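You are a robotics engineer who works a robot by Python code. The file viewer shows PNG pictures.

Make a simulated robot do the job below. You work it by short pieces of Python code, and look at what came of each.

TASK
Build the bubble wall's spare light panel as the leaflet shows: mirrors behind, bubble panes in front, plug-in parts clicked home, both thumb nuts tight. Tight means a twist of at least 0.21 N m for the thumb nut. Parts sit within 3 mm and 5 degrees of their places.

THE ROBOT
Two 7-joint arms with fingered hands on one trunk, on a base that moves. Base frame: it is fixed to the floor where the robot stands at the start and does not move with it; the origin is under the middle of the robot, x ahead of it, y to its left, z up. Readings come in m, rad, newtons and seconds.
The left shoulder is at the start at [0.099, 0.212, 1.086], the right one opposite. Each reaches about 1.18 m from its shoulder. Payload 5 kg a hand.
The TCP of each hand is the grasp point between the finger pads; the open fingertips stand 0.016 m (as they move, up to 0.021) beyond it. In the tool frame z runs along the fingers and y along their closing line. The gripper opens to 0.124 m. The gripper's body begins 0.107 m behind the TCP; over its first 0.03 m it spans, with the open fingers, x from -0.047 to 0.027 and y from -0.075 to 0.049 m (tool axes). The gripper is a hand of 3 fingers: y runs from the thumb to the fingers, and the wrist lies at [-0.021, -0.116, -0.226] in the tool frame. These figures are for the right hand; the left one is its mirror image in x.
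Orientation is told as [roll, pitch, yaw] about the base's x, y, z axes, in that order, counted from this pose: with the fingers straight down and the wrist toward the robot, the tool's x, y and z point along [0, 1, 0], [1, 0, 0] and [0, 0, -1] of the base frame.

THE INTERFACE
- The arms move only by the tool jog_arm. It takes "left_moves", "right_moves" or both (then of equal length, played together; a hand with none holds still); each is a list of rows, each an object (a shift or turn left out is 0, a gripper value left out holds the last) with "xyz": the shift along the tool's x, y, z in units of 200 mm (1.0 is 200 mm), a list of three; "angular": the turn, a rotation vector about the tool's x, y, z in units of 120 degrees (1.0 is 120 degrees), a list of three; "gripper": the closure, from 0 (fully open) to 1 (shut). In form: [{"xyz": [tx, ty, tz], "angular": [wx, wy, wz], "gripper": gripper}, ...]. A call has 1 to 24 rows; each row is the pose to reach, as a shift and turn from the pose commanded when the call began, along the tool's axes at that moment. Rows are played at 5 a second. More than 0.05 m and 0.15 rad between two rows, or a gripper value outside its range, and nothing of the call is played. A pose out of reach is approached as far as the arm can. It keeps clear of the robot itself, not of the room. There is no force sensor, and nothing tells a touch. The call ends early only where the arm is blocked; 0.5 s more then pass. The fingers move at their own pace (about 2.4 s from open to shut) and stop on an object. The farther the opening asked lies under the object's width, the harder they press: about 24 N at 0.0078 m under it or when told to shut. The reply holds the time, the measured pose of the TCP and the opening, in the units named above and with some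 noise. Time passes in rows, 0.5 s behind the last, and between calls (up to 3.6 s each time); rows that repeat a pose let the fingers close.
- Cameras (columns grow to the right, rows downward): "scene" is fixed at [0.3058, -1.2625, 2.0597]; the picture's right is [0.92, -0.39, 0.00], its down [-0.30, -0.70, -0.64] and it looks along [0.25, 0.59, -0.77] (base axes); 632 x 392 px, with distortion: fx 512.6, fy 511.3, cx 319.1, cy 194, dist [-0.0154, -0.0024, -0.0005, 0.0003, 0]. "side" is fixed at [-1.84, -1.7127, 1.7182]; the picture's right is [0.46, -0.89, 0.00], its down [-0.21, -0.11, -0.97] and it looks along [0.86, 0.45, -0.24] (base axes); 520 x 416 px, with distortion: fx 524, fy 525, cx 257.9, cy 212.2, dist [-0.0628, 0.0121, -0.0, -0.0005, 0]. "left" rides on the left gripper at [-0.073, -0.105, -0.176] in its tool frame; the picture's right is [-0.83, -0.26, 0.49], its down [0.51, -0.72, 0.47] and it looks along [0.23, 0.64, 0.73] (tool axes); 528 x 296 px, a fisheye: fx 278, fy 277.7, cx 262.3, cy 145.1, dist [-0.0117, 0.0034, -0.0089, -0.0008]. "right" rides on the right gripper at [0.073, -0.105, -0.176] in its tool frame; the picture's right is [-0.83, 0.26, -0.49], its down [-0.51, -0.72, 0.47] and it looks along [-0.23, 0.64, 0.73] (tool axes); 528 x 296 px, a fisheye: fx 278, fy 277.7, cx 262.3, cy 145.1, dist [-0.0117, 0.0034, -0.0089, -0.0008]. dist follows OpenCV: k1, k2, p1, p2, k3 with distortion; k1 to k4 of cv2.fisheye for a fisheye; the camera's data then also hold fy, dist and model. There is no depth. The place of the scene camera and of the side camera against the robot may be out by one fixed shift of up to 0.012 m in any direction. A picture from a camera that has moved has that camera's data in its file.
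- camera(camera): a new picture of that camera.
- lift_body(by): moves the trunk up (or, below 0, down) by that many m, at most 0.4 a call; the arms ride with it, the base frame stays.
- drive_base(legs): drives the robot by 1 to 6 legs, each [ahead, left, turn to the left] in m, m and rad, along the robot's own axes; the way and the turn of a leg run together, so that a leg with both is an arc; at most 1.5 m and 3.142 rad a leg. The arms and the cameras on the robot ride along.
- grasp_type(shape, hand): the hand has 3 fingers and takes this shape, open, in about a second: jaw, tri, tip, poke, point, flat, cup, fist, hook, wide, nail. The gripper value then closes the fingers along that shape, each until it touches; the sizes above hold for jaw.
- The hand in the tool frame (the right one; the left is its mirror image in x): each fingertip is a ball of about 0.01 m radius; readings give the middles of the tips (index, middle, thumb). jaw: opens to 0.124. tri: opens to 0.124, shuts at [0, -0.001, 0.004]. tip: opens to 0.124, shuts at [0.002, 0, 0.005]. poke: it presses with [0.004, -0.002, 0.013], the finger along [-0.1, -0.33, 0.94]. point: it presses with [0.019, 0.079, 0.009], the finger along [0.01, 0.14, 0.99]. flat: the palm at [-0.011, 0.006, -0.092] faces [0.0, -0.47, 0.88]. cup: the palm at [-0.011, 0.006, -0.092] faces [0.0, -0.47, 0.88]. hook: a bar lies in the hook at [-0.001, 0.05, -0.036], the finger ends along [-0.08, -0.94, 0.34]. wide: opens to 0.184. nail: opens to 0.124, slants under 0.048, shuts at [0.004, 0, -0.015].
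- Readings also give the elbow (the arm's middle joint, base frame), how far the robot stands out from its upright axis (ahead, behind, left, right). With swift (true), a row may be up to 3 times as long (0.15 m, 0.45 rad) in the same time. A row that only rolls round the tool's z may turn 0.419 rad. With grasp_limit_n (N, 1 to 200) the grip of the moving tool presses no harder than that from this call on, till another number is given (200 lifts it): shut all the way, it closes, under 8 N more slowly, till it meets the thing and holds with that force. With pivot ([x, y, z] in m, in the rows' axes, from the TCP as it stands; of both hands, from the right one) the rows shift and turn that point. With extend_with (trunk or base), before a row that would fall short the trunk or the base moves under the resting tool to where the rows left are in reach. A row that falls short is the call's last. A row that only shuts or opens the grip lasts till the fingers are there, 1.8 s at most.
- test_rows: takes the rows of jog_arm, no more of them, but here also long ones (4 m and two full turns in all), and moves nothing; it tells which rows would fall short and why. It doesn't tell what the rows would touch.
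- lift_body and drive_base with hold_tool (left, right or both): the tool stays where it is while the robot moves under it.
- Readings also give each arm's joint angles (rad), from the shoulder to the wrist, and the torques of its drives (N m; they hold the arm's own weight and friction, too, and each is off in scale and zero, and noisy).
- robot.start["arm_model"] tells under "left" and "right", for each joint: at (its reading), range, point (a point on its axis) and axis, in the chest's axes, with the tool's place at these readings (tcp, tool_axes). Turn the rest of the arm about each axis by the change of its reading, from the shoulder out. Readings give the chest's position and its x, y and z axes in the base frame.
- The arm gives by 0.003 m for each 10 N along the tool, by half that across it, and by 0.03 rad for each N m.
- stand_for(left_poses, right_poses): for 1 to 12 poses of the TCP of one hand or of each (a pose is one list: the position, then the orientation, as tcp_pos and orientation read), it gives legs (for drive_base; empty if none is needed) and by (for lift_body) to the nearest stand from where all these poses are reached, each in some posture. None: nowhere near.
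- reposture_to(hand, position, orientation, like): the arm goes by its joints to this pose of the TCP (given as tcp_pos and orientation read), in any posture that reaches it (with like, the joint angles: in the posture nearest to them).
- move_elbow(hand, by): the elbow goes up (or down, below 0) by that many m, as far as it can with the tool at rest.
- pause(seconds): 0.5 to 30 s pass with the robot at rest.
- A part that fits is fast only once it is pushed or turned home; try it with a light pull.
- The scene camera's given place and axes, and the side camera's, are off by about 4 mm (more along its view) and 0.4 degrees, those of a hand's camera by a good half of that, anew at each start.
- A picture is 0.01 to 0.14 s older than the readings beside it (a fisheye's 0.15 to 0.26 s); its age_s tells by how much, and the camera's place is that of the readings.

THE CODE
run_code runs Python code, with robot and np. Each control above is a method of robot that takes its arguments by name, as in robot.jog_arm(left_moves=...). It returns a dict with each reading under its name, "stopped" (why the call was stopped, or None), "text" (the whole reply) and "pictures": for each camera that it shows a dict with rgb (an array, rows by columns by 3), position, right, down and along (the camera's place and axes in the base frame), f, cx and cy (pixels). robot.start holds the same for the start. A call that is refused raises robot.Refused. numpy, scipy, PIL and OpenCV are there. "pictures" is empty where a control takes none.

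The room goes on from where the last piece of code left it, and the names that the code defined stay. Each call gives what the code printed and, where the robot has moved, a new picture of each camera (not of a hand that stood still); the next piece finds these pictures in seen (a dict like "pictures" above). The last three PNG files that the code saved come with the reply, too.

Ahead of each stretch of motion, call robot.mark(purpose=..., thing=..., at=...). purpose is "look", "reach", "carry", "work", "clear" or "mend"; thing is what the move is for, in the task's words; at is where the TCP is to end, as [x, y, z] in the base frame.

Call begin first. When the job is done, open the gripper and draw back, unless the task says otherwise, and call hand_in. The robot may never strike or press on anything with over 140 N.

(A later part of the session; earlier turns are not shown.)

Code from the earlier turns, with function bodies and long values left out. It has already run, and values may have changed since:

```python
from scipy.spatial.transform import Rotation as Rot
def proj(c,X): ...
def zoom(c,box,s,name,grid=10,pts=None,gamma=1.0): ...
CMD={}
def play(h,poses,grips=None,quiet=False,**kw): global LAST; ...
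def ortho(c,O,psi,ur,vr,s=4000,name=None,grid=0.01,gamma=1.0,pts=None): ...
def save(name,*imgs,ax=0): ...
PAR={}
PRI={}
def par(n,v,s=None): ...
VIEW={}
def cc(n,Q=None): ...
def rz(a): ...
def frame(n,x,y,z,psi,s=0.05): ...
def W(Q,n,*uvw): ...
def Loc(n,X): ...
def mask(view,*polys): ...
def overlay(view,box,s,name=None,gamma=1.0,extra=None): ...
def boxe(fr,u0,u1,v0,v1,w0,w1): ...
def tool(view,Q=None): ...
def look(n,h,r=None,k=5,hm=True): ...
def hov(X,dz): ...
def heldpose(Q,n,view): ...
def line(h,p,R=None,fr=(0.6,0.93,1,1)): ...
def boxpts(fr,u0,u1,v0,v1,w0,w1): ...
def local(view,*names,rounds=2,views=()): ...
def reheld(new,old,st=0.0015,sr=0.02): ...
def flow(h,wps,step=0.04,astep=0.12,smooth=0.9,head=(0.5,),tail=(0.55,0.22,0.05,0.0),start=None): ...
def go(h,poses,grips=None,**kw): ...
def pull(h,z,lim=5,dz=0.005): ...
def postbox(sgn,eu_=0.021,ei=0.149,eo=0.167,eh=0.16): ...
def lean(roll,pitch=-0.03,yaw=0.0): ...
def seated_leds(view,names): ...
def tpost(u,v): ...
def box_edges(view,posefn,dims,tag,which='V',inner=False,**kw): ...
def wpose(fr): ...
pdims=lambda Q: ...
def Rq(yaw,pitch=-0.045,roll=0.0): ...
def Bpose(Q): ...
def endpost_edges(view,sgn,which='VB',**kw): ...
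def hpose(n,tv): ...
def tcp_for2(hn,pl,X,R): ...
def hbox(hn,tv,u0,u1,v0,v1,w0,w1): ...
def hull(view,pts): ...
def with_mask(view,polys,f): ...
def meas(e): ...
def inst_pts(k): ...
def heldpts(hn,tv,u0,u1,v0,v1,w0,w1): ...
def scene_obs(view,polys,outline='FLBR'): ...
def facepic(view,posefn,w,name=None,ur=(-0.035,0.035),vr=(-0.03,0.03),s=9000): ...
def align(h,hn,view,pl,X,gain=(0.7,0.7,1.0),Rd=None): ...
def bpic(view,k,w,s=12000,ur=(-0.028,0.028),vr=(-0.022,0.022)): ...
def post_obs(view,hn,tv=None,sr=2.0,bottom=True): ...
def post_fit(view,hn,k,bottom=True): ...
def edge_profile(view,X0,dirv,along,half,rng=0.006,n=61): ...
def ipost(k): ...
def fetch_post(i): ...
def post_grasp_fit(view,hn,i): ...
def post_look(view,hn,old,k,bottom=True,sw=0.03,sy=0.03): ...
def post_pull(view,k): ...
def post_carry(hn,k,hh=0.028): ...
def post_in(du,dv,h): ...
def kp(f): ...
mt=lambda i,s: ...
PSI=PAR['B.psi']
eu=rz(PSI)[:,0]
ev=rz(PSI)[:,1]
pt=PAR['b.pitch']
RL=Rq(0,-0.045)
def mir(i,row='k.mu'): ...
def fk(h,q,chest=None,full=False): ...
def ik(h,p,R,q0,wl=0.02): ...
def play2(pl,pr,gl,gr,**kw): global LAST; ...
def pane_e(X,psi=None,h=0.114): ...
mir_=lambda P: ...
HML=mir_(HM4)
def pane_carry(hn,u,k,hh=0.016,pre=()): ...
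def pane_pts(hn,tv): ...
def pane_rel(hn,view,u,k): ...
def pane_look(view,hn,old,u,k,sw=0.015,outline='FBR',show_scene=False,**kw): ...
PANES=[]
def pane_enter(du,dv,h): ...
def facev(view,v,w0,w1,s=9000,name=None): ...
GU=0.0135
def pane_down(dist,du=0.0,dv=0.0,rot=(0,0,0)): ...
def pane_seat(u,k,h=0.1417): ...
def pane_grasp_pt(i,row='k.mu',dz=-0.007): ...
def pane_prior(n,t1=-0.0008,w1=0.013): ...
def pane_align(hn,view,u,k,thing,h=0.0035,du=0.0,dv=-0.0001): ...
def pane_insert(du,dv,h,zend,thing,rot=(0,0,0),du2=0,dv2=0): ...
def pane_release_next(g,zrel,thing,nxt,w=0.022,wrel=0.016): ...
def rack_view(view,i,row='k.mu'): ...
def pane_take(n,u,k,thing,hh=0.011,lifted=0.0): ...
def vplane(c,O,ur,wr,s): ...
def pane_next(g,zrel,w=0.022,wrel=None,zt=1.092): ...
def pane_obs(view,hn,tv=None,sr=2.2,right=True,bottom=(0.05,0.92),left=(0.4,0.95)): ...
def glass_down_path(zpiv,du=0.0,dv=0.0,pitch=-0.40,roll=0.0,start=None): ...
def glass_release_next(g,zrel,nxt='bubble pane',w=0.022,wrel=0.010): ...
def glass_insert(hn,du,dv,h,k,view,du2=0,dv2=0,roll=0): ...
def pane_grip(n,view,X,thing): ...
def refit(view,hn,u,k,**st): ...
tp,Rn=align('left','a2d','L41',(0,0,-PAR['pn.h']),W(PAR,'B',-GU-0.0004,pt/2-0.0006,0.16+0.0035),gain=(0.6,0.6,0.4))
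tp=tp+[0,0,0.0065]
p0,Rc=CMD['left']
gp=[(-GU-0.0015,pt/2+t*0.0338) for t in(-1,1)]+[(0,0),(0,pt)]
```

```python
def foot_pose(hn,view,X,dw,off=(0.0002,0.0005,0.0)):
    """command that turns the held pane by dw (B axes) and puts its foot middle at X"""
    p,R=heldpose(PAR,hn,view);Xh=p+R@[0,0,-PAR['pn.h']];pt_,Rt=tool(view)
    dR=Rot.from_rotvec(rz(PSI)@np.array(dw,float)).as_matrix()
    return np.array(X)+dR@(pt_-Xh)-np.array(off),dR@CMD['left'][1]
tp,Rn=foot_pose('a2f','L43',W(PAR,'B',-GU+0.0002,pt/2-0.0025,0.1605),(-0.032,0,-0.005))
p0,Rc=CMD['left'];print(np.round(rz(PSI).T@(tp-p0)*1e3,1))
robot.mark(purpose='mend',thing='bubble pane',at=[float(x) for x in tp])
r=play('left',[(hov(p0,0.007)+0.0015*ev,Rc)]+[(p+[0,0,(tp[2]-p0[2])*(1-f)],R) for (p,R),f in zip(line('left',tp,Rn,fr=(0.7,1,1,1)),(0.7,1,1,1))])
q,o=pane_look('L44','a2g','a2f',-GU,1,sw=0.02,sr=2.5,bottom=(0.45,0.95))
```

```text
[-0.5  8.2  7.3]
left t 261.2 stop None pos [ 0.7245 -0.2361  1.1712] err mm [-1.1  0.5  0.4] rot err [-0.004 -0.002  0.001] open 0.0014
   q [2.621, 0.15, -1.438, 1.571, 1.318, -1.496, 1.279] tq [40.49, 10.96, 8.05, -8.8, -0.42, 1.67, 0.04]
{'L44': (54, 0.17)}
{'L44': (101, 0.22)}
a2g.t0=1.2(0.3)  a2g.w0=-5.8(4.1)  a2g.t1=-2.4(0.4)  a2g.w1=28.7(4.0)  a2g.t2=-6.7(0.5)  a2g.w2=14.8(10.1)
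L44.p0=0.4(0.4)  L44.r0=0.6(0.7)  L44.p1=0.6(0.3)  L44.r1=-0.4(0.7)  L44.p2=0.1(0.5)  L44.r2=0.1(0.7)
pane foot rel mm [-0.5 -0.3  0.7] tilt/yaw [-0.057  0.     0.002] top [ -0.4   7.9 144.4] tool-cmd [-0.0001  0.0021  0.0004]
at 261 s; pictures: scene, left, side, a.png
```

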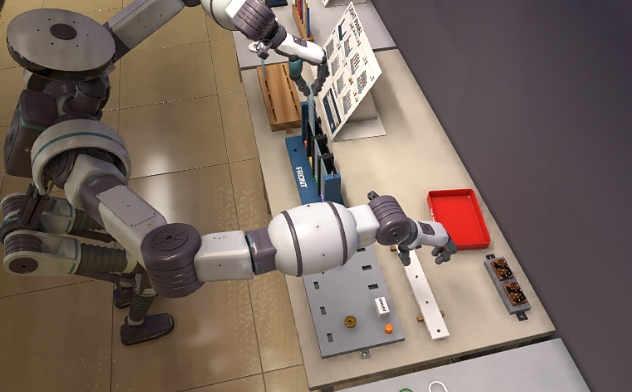

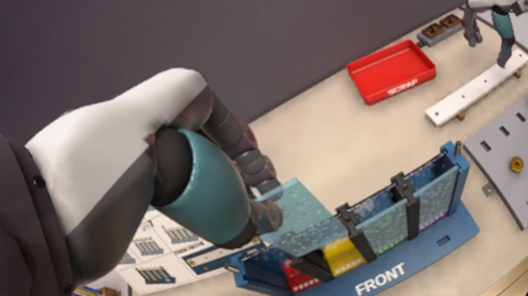

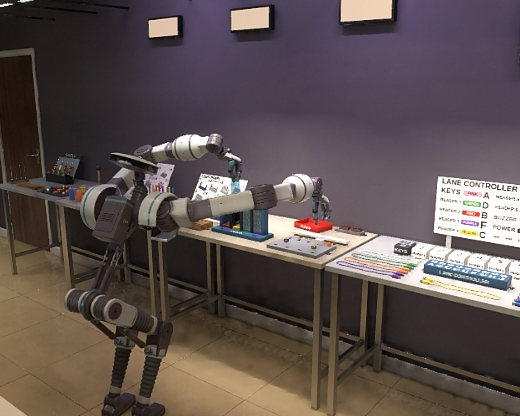

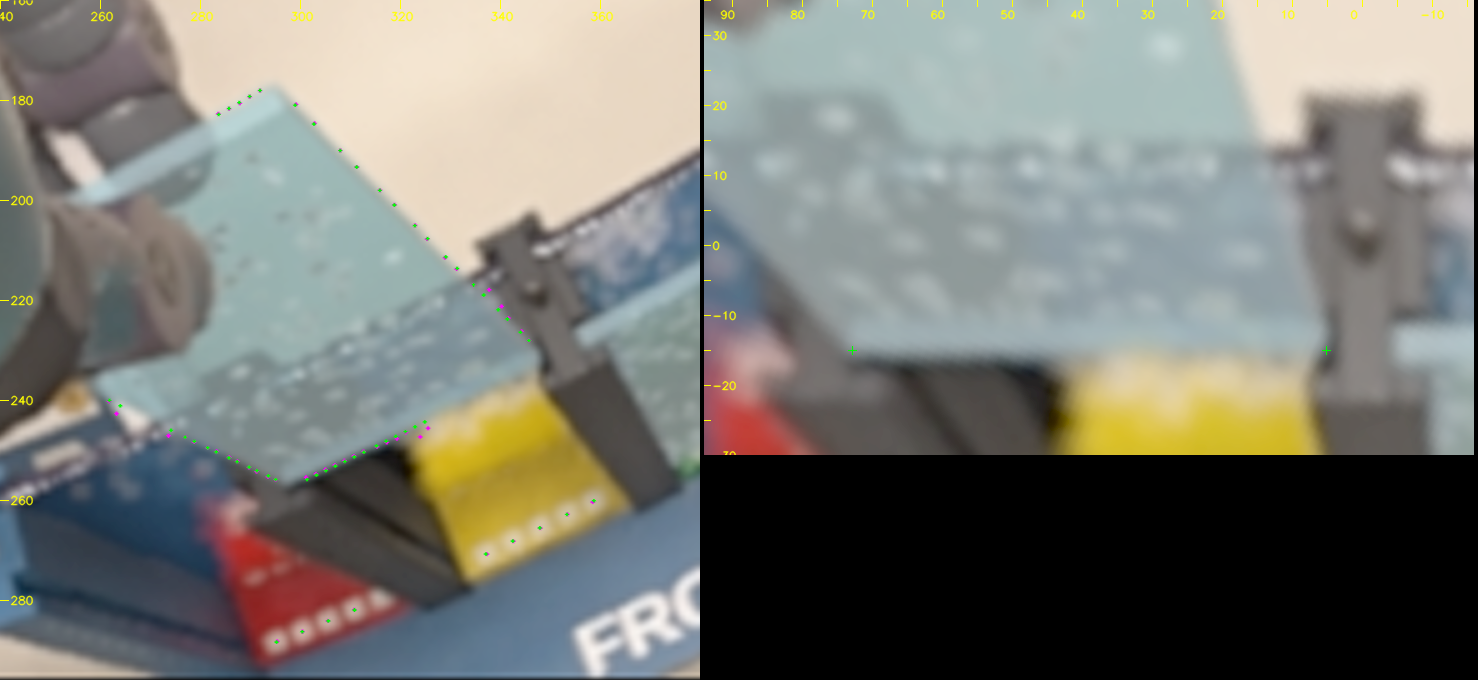

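```python
def foot_rows(hn,view,rows):
    p,R=heldpose(PAR,hn,view);Xh=p+R@[0,0,-PAR['pn.h']];pt_,Rt=tool(view);p0,Rc=CMD['left'];out=[]
    for du,dv,dz,ro in rows:
        dR=Rot.from_rotvec(eu*ro).as_matrix()
        out.append((p0+(dR@(pt_-Xh)-(pt_-Xh))+(du*eu+dv*ev+[0,0,dz])*1e-3,dR@Rc))
    return out
ps=foot_rows('a2g','L44',[(0.5,0.8,-0.8,0),(0.6,1.7,-1.5,0),(0.6,1.7,-3.5,0),(0.6,1.5,-6,0.012),(0.6,1.2,-8.5,0.028),(0.6,0.8,-10.5,0.043),(0.6,0.6,-11,0.05),(0.6,0.6,-11,0.05)])
robot.mark(purpose='mend',thing='bubble pane',at=[float(x) for x in ps[-1][0]])
r=play('left',ps);e=r['left_tcp_pos'][2]-CMD['left'][0][2];print('z err',e)
if e<0.003:
    robot.mark(purpose='carry',thing='bubble pane',at=[float(CMD['left'][0][0]),float(CMD['left'][0][1]),1.025])
    r=play('left',glass_down_path(1.0217+(PAR['a2g.t2']+0.0051)+0.0005,du=-0.0002,dv=-0.0005,roll=0.005))
look('L45','left',hm=False)
save('a.png',overlay('L45',(220,140,400,296),5,gamma=0.6,extra=pane_seat(-GU,1,0.145)))
```

```text
left t 263.0 stop None pos [ 0.7236 -0.2423  1.1607] err mm [-1.5  0.6  0.7] rot err [-0.003 -0.002 -0.002] open 0.0018
   q [2.625, 0.122, -1.456, 1.56, 1.306, -1.515, 1.264] tq [39.5, 12.04, 9.33, -8.12, -0.49, 1.86, 0.13]
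z err 0.0007395141689976459
left t 265.9 stop None pos [ 0.7213 -0.2444  1.0264] err mm [-2.  -1.3  1.5] rot err [-0.002 -0.003  0.   ] open 0.0008
   q [2.527, 0.161, -1.679, 1.899, 0.777, -1.45, 1.667] tq [38.0, 12.31, 8.21, -9.65, -1.06, 1.0, -0.14]
at 266 s; pictures: scene, left, side, a.png
```

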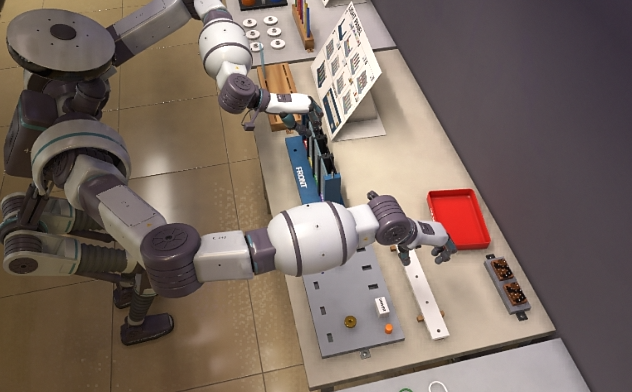

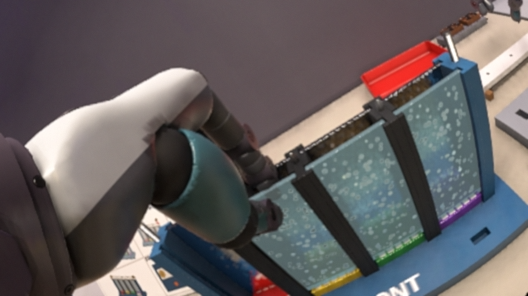

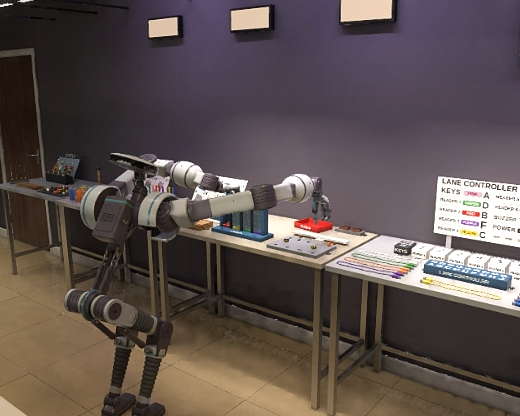

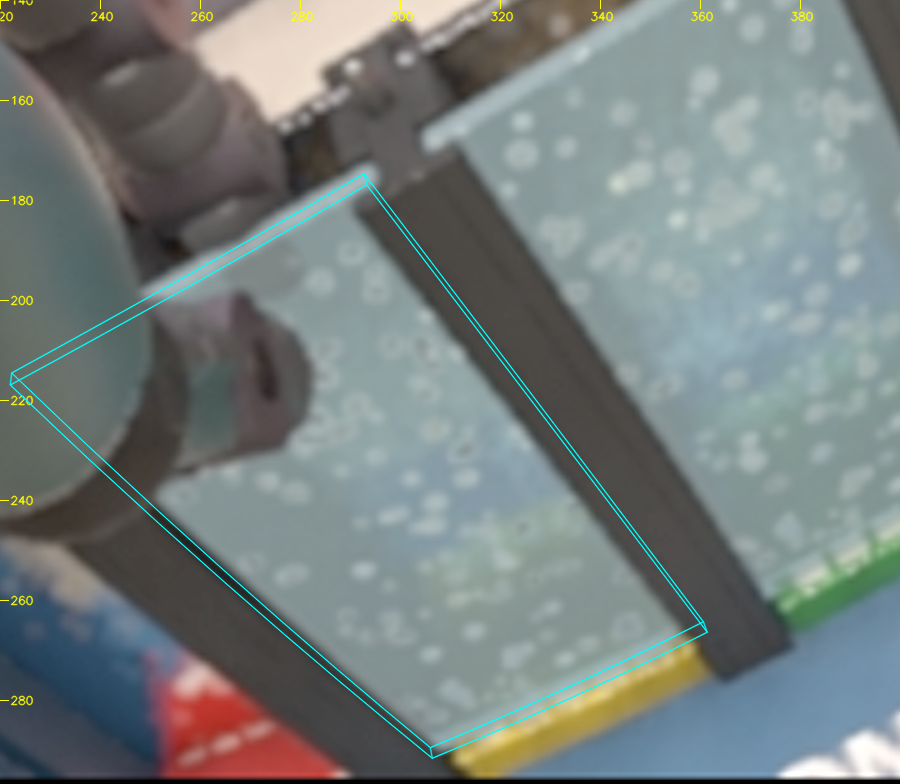

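```python
PANES.append((-GU,1))
r=glass_release_next(pane_grasp_pt(3,'k.gu',-0.0052)+0.0015*eu,1.0265)
rack_view('L46',3,'k.gu')
```

```text
rows 21
left t 267.6 stop None pos [ 0.7212 -0.2433  1.0273] err mm [-2.1 -0.2  0.8] rot err [-0.001 -0.003  0.001] open 0.0087
   q [2.529, 0.159, -1.679, 1.901, 0.775, -1.454, 1.669] tq [37.26, 12.62, 8.03, -11.22, -1.09, 1.15, 0.08]
left t 272.1 stop None pos [0.7341 0.2541 0.9944] err mm [-0.8 -0.7  0.2] rot err [-0.    -0.002 -0.003] open 0.0237
   q [2.417, 1.131, -1.553, 2.056, 1.269, -1.216, 0.81] tq [28.49, -2.52, 10.1, -5.81, -0.48, 2.23, 0.01]
at 272 s; pictures: scene, left, side, a.png
```

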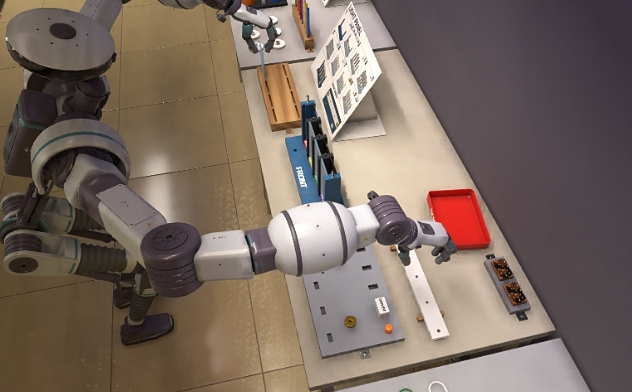

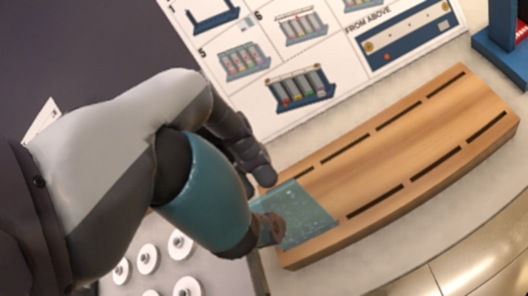

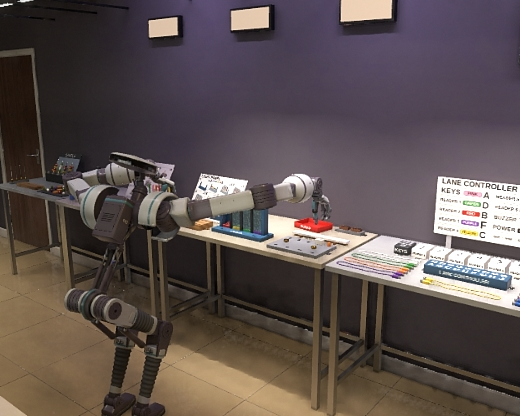

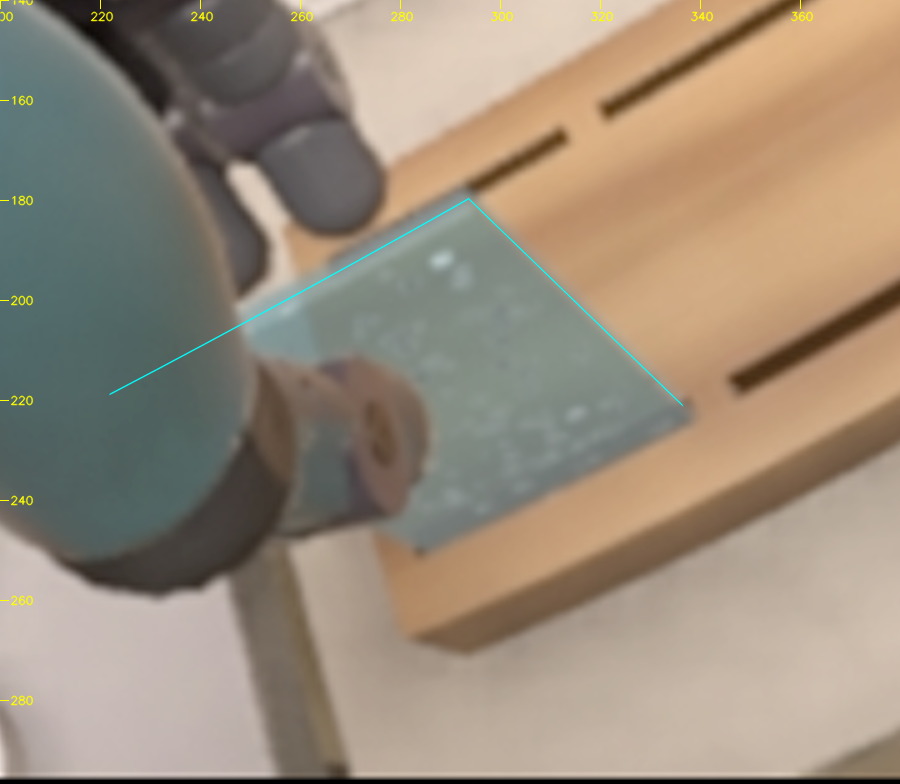

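```python
r=pane_grip('a3','L47',mir(3,'k.gu'),'bubble pane')
assert r['left_opening']<0.005 and PAR['a3.t2']<-0.003
pane_prior('a3',-0.0016,0.030)
RT=Rot.from_rotvec(eu*-0.05).as_matrix()@Rq(0,-0.07)
p0,Rc=CMD['left'];tp=tcp_for2('a3',(0,0,-PAR['pn.h']),W(PAR,'B',-GU,3*pt/2-0.002,0.168),RT);zt=tp[2]+0.02
a=p0.copy();a[2]=zt-0.035;b=p0-0.06*ev;b[2]=zt
ps=flow('left',[(hov(p0,0.035),RL,0.45),(a,RL),(b,RL),(np.r_[tp[:2]+0.02*ev[:2],zt],RT),(hov(tp,0.008),RT,0.5),(tp,RT,0.3)],step=0.04,head=(0.3,0.7),tail=(0.55,0.22,0.05,0,0),smooth=0.8)
print(len(ps),np.round([Loc('B',p)-[0,0,0.14] for p,R in ps],3).tolist())
robot.mark(purpose='carry',thing='bubble pane',at=[float(x) for x in tp])
assert len(ps)<=24
r=go('left',ps)
q,o=pane_look('L48','a3b','a3',-GU,3,sr=3,bottom=(0.45,0.95))
```

```text
d [-0.0001  0.0007  0.    ]
left t 274.4 stop None pos [0.7344 0.2557 0.9941] err mm [-0.4  0.3 -0.2] rot err [-0.    -0.002 -0.003] open 0.0018
   q [2.416, 1.133, -1.553, 2.054, 1.269, -1.216, 0.808] tq [30.04, -0.5, 10.45, -6.21, -0.3, 2.34, 0.37]
t [1.5, -1.5, -5.4] [[-0.0087, 0.0105, 0.0053], [0.0159, 0.0098, 0.0053], [-0.0004, -0.0111, 0.0034]]
23 [[-0.089, 0.529, -0.014], [-0.089, 0.529, -0.001], [-0.089, 0.529, 0.021], [-0.089, 0.529, 0.055], [-0.089, 0.529, 0.094], [-0.089, 0.527, 0.132], [-0.089, 0.51, 0.161], [-0.088, 0.478, 0.179], [-0.082, 0.441, 0.186], [-0.073, 0.404, 0.187], [-0.064, 0.366, 0.187], [-0.055, 0.328, 0.187], [-0.046, 0.29, 0.187], [-0.037, 0.252, 0.187], [-0.028, 0.214, 0.187], [-0.019, 0.176, 0.187], [-0.012, 0.144, 0.184], [-0.011, 0.126, 0.176], [-0.011, 0.121, 0.17], [-0.011, 0.121, 0.167], [-0.011, 0.121, 0.167], [-0.011, 0.121, 0.167], [-0.011, 0.121, 0.167]]
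left t 279.1 stop None pos [ 0.7377 -0.1612  1.1795] err mm [-1.7 -0.9 -0.3] rot err [ 0.004  0.001 -0.001] open 0.003
   q [2.623, 0.288, -1.44, 1.646, 1.347, -1.491, 1.227] tq [38.77, 7.68, 10.1, -9.65, -0.7, 2.05, -0.09]
{'L48': (52, 0.28)}
{'L48': (100, 0.29)}
a3b.t0=0.8(0.3)  a3b.w0=1.2(4.7)  a3b.t1=-3.2(0.4)  a3b.w1=9.7(3.9)  a3b.t2=-5.1(0.5)  a3b.w2=8.9(9.7)
L48.p0=-0.4(0.4)  L48.r0=-0.2(0.7)  L48.p1=-0.3(0.4)  L48.r1=0.3(0.7)  L48.p2=0.2(0.5)  L48.r2=-0.2(0.7)
pane foot rel mm [ 0.7 -2.3  7.5] tilt/yaw [-0.047 -0.012  0.016] top [ -1.1   4.4 151.4] tool-cmd [-0.0005 -0.0004 -0.0001]
at 279 s; pictures: scene, left, side, a.png
```

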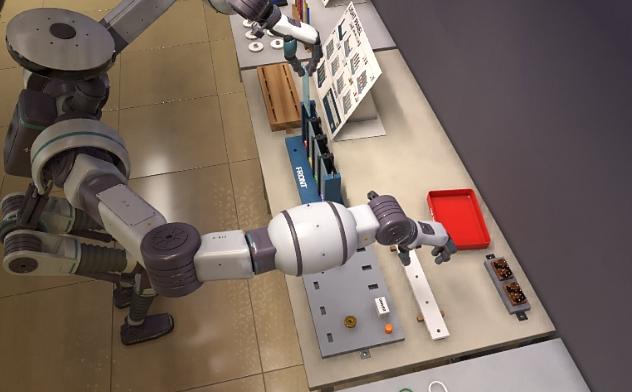

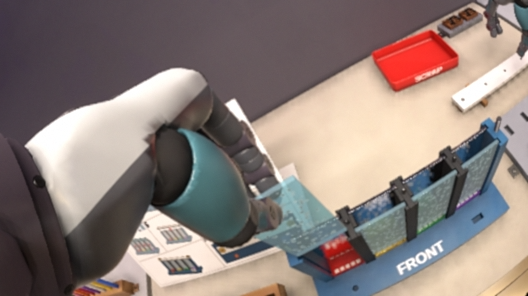

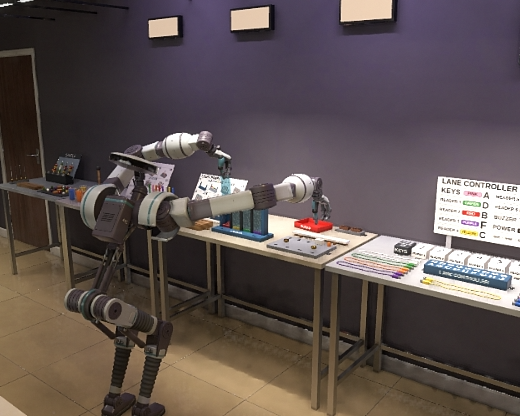

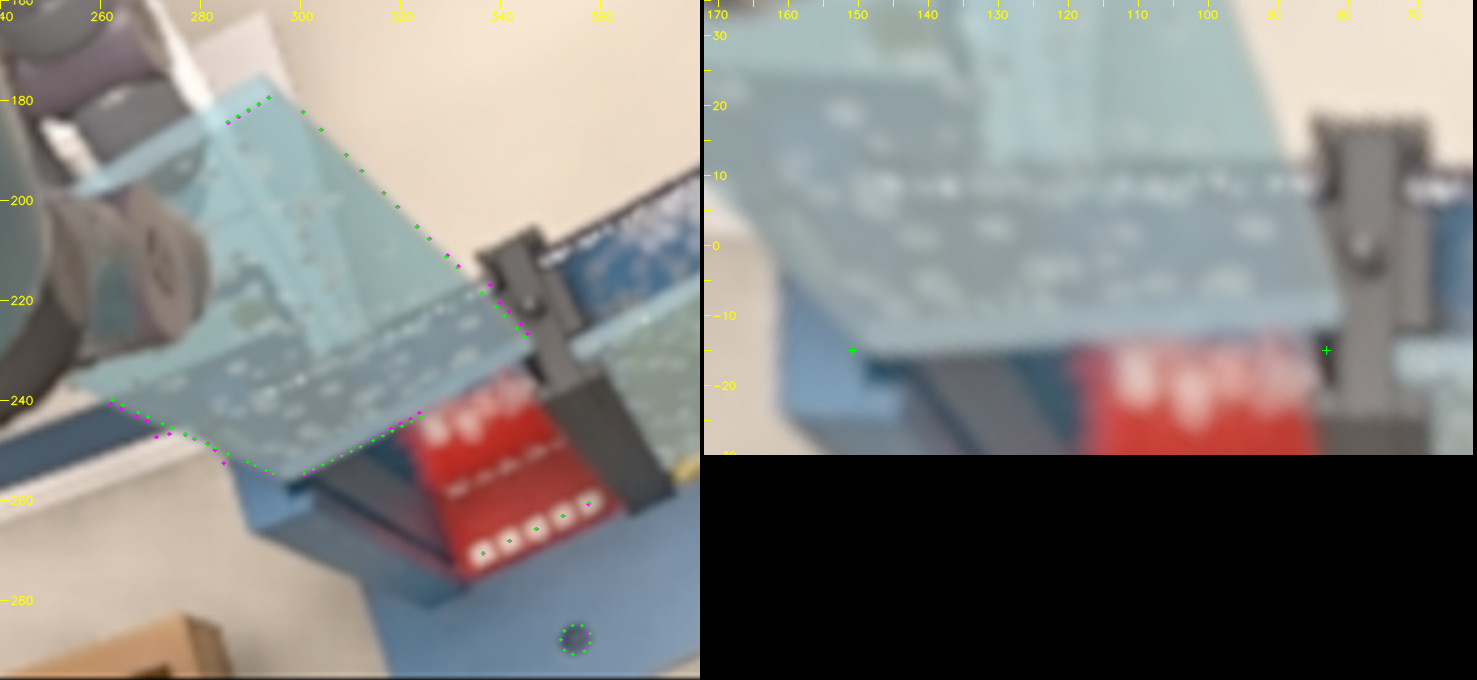

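```python
q,o=refit('L48','a3b',-GU,3,t1=0.0,w1=0.025,w2=0.035,t0=0.0012)
```

```text
{'L48': (99, 0.21)}
a3b.t0=2.2(0.3)  a3b.w0=-8.8(4.4)  a3b.t1=-0.1(0.4)  a3b.w1=27.7(3.6)  a3b.t2=-5.5(0.5)  a3b.w2=44.9(9.7)
L48.p0=-0.4(0.4)  L48.r0=-0.2(0.7)  L48.p1=-0.3(0.4)  L48.r1=0.3(0.7)  L48.p2=0.2(0.5)  L48.r2=-0.2(0.7)
pane foot rel mm [ 1.2 -2.3  8.2] tilt/yaw [-0.057  0.007  0.051] top [  2.    5.9 152. ] tool-cmd [-0.0005 -0.0004 -0.0001]
at 279 s; pictures: a.png
```

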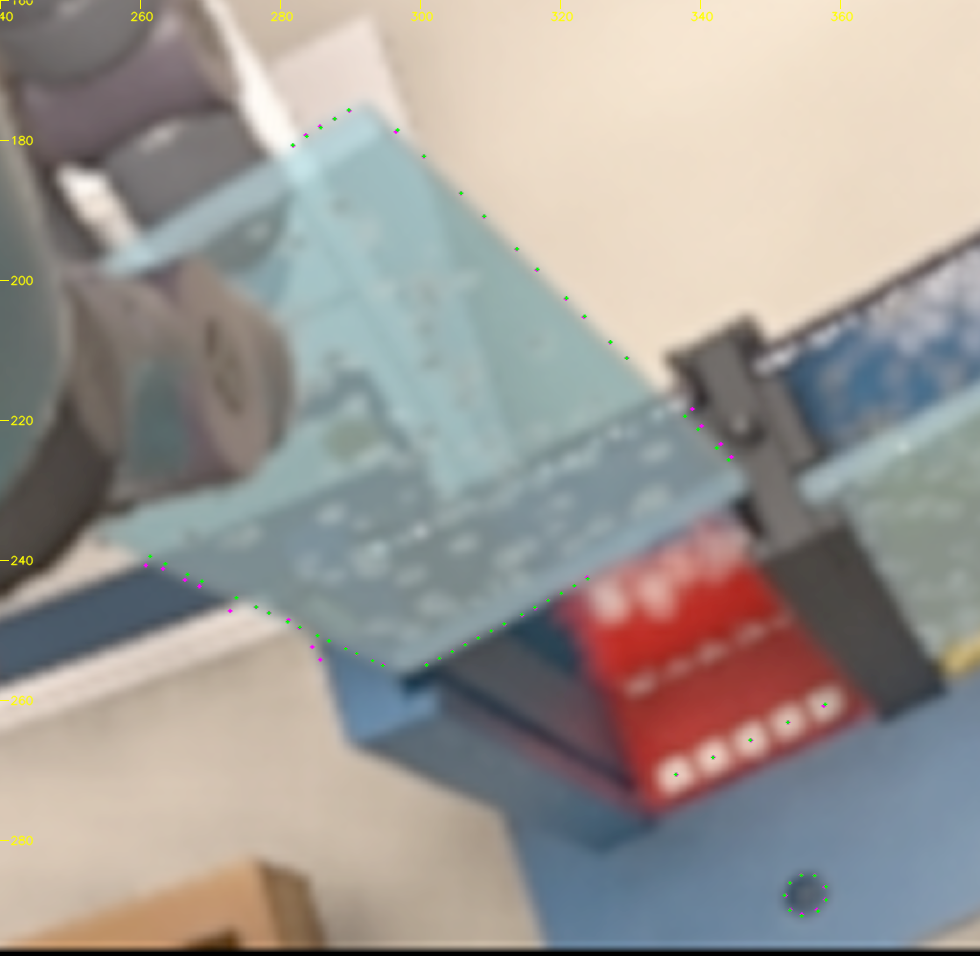

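```python
tp,Rn=foot_pose('a3b','L48',W(PAR,'B',-GU+0.0001,3*pt/2-0.0022,0.1604),(-0.002,-0.004,-0.04),off=(-0.0003,0.0003,0))
robot.mark(purpose='carry',thing='bubble pane',at=[float(x) for x in tp])
p0,Rc=CMD['left'];print(np.round(rz(PSI).T@(tp-p0)*1e3,1))
r=play('left',[(hov(tp,0.0045),Rn),(hov(tp,0.001),Rn),(tp,Rn),(tp,Rn)])
q,o=pane_look('L49','a3c','a3b',-GU,3,sw=0.015,sr=2.2,bottom=(0.1,0.95))
```

```text
[-1.5 -0.3 -7.9]
left t 280.1 stop None pos [ 0.7366 -0.1615  1.1704] err mm [-1.3 -1.2 -1.5] rot err [-0.002  0.004 -0.   ] open 0.003
   q [2.604, 0.305, -1.433, 1.667, 1.34, -1.464, 1.203] tq [40.25, 8.71, 7.81, -10.19, -0.63, 2.41, 0.0]
{'L49': (51, 0.24)}
{'L49': (99, 0.23)}
a3c.t0=2.4(0.3)  a3c.w0=-12.0(4.1)  a3c.t1=-0.3(0.4)  a3c.w1=28.2(3.1)  a3c.t2=-5.6(0.5)  a3c.w2=49.2(8.4)
L49.p0=0.7(0.4)  L49.r0=0.2(0.7)  L49.p1=0.3(0.4)  L49.r1=-0.6(0.7)  L49.p2=0.4(0.5)  L49.r2=0.1(0.7)
pane foot rel mm [ 0.5 -3.  -0.4] tilt/yaw [-0.068  0.005  0.017] top [  1.1   6.8 143.2] tool-cmd [ 0.0005  0.0005 -0.001 ]
at 280 s; pictures: scene, left, side, a.png
```

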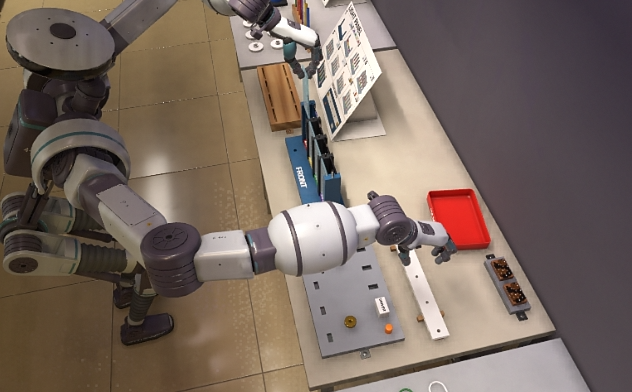

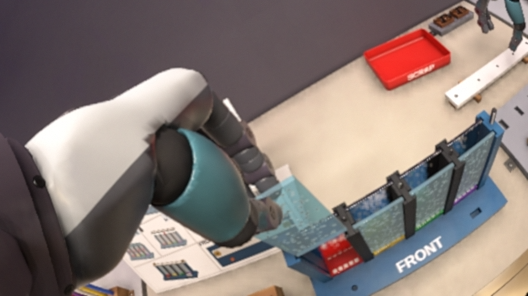

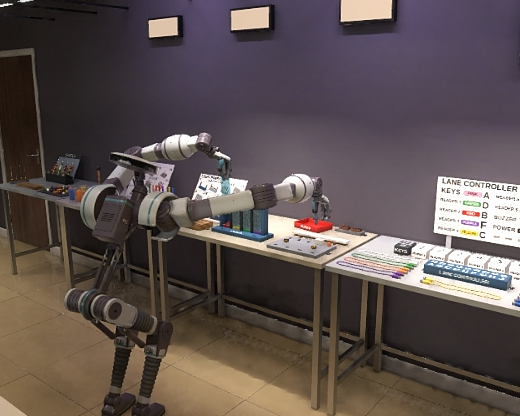

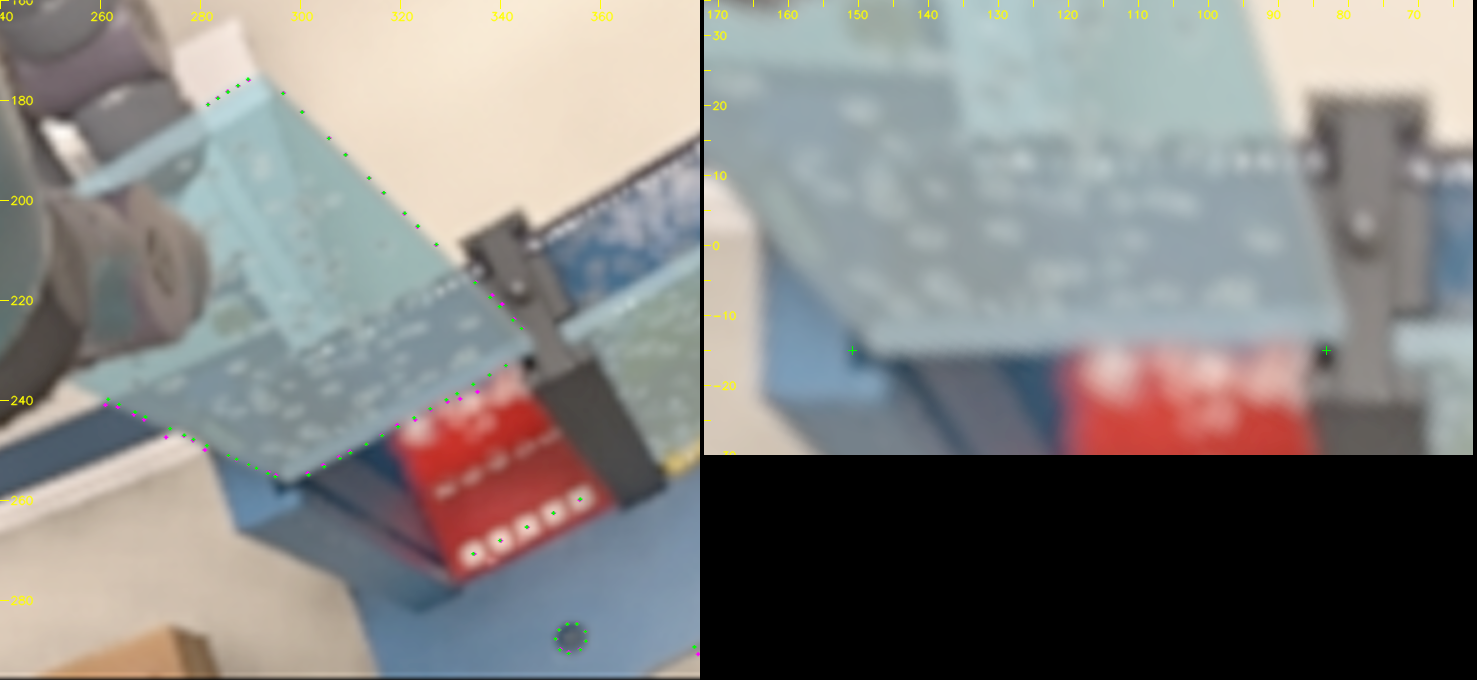

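```python
ps=foot_rows('a3c','L49',[(-0.2,2.8,0.3,0),(-0.4,4.4,0,0),(-0.4,4.5,-2,0),(-0.4,4.3,-4.5,0.012),(-0.4,4.0,-7.5,0.032),(-0.4,3.6,-10,0.051),(-0.4,3.4,-10.5,0.06),(-0.4,3.4,-10.5,0.06)])
robot.mark(purpose='carry',thing='bubble pane',at=[float(ps[-1][0][0]),float(ps[-1][0][1]),1.026])
r=play('left',ps);e=r['left_tcp_pos'][2]-CMD['left'][0][2];print('z err',e)
if e<0.003:
    r=play('left',glass_down_path(1.0217+(PAR['a3c.t2']+0.0051),du=0.0,dv=-0.0005,roll=0.005))
look('L50','left',hm=False)
save('a.png',overlay('L50',(220,140,400,296),5,gamma=0.6,extra=pane_seat(-GU,3,0.145)))
```

```text
left t 281.9 stop None pos [ 0.7368 -0.1643  1.1612] err mm [ 0.2  0.8 -0.4] rot err [-0.     0.004  0.   ] open 0.0025
   q [2.611, 0.276, -1.454, 1.658, 1.325, -1.494, 1.189] tq [41.18, 9.58, 9.42, -10.68, -0.73, 1.68, -0.06]
z err -0.0003590011656926517
left t 284.8 stop None pos [ 0.734  -0.1664  1.0265] err mm [-1.1 -1.1  1. ] rot err [ 0.     0.003 -0.001] open 0.0015
   q [2.487, 0.333, -1.656, 2.005, 0.747, -1.415, 1.576] tq [37.97, 10.23, 9.41, -9.16, -1.24, 0.33, 0.03]
at 285 s; pictures: scene, left, side, a.png
```

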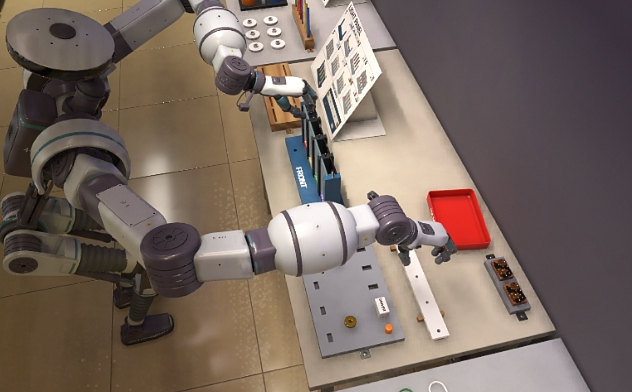

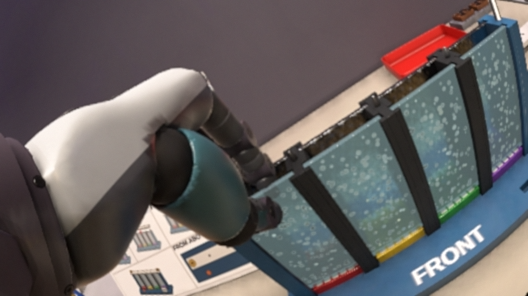

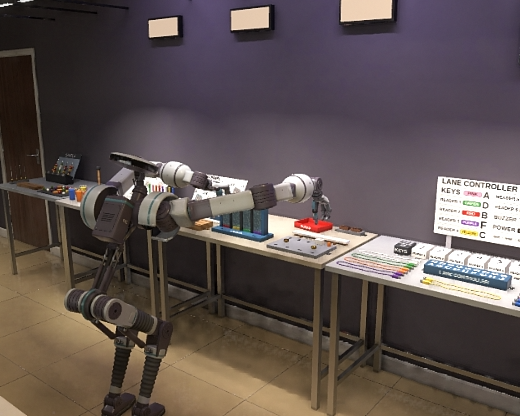

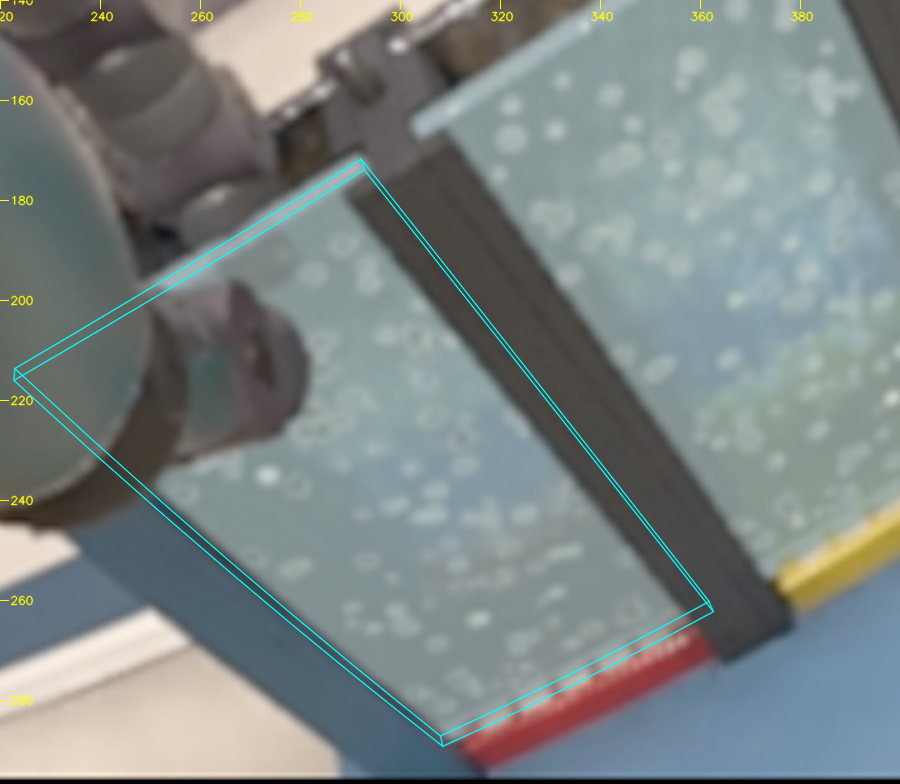

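```python
PANES.append((-GU,3))
print({k:round(float(v),5) for k,v in PAR.items() if k.split('.')[0] in('b','B','bar1','nut2','tb','T','pin1','po')})
save('a.png',zoom(VIEW['R51'],(0,0,528,296),3,None,20,gamma=0.9))
```

```text
{'B.x': 0.72838, 'B.y': -0.28119, 'B.z': 0.87314, 'B.psi': -0.17864, 'b.pitch': 0.07804, 'b.cu': -0.05305, 'b.cv': -0.12009, 'b.kv': 0.12005, 'nut2.0': 0.60246, 'nut2.1': -0.77115, 'nut2.2': 0.88074, 'pin1.0': 0.72315, 'pin1.1': -0.58196, 'pin1.2': 1.03343, 'bar1.0': 0.84921, 'bar1.1': -0.56527, 'bar1.2': 0.87359, 'b.su': 0.00507, 'b.sv': 0.01111, 'b.pu': 0.01222, 'b.pv': 0.00613, 'b.f': -0.07522, 'b.b': 0.04487, 'b.l': 0.18501, 'b.eu': 0.02171, 'b.ei': 0.14707, 'b.eo': 0.16475, 'b.eh': 0.15918, 'b.t': 0.02138, 'T.x': 0.6332, 'T.y': -0.68826, 'T.z': 0.86633, 'T.psi': -0.17796, 'tb.z': 0.8812, 'tb.psi': -0.18, 'b.kr': 0.0052, 'po.u': 0.02177, 'po.v': 0.00874, 'po.h': 0.15892, 'b.pd': 0.0122, 'b.sd': 0.01171}
at 285 s; pictures: a.png
```

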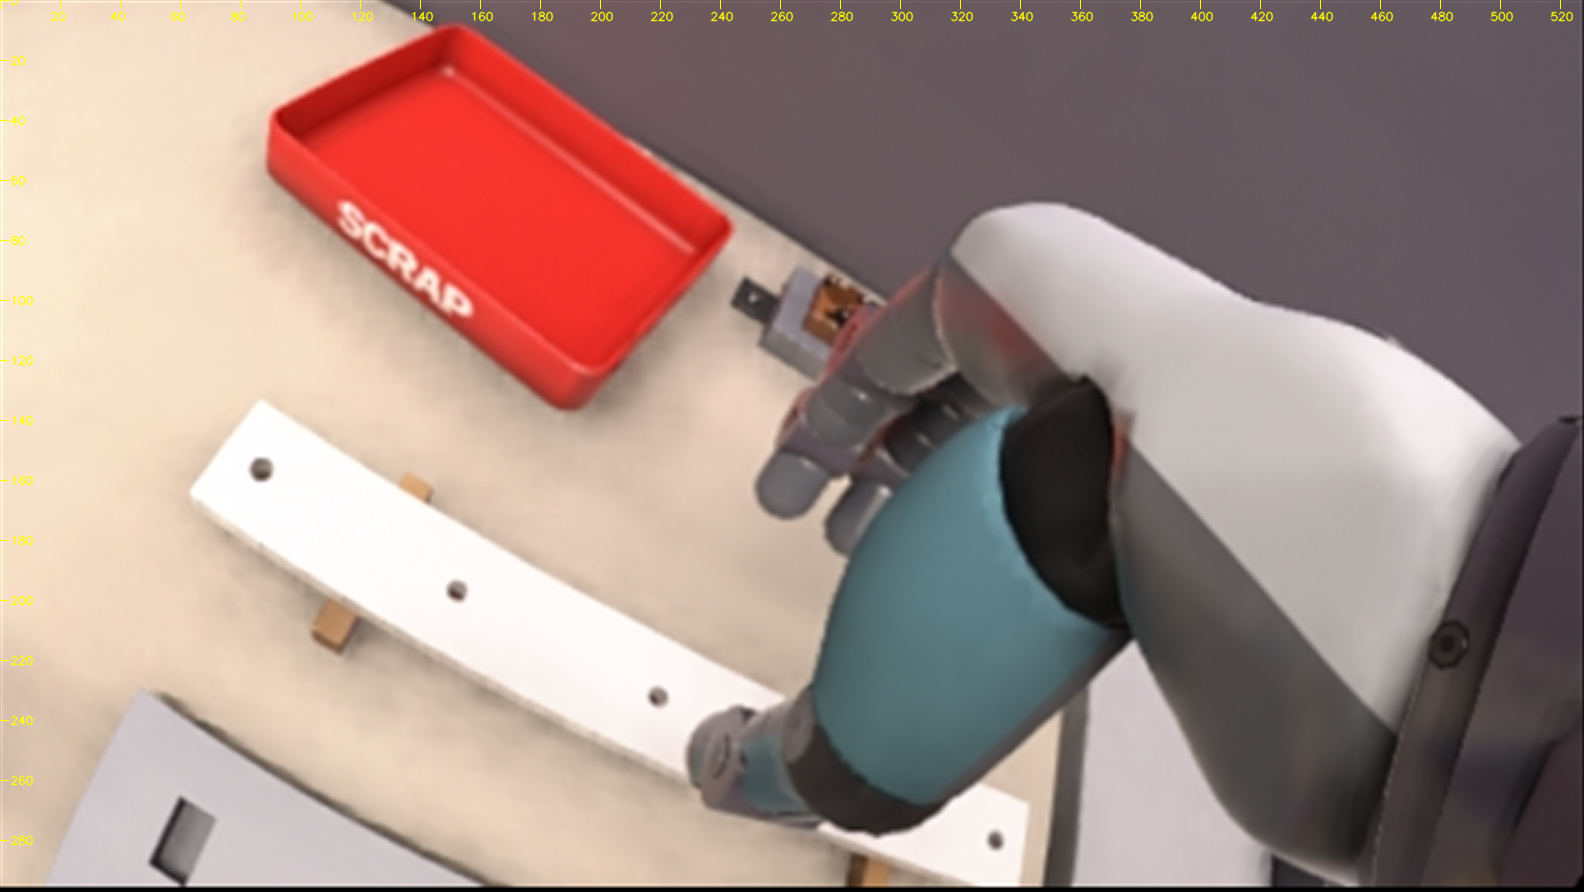

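```python
frame('BAR',0.821,-0.722,0.8737,-0.178,0.01);par('br.u',0.021,0.004);par('br.l',0.175,0.01);par('br.t',0.008,0.003);par('br.r1',0.004,0.001);par('br.r0',0.0032,0.001);par('br.p',0.078,0.0003)
def bar_model(fr='BAR'):
    ex=boxe(fr,-PAR['br.u'],PAR['br.u'],-PAR['br.l'],PAR['br.l'],-PAR['br.t'],0)
    for k in range(-2,3):
        t=np.linspace(0,2*np.pi,9);r=PAR['br.r1' if abs(k)==2 else 'br.r0'];P_=W(PAR,fr,np.c_[r*np.cos(t),k*PAR['br.p']+r*np.sin(t),0*t]);ex+=list(zip(P_,P_[1:]))
    return ex
def bbox(view,X,m=10):
    u=proj(cc(view),X);h,w=VIEW[view]['rgb'].shape[:2]
    return (int(max(0,u[:,0].min()-m)),int(max(0,u[:,1].min()-m)),int(min(w,u[:,0].max()+m)),int(min(h,u[:,1].max()+m)))
X=W(PAR,'BAR',[(a*0.03,b*0.18,0) for a in(-1,1) for b in(-1,0,1)])
ims=[]
for v in ['L24','L31','L27','S55']:
    b=bbox(v,X);ims.append(overlay(v,b,min(900/(b[2]-b[0]),600/(b[3]-b[1])),gamma=1.5,extra=bar_model()))
save('a.png',*ims[:2],ax=1);save('b.png',*ims[2:],ax=1)
save('c.png',overlay('R51',(50,120,360,296),5,gamma=2,extra=bar_model()))
```

```text
at 285 s; pictures: a.png, b.png, c.png
```

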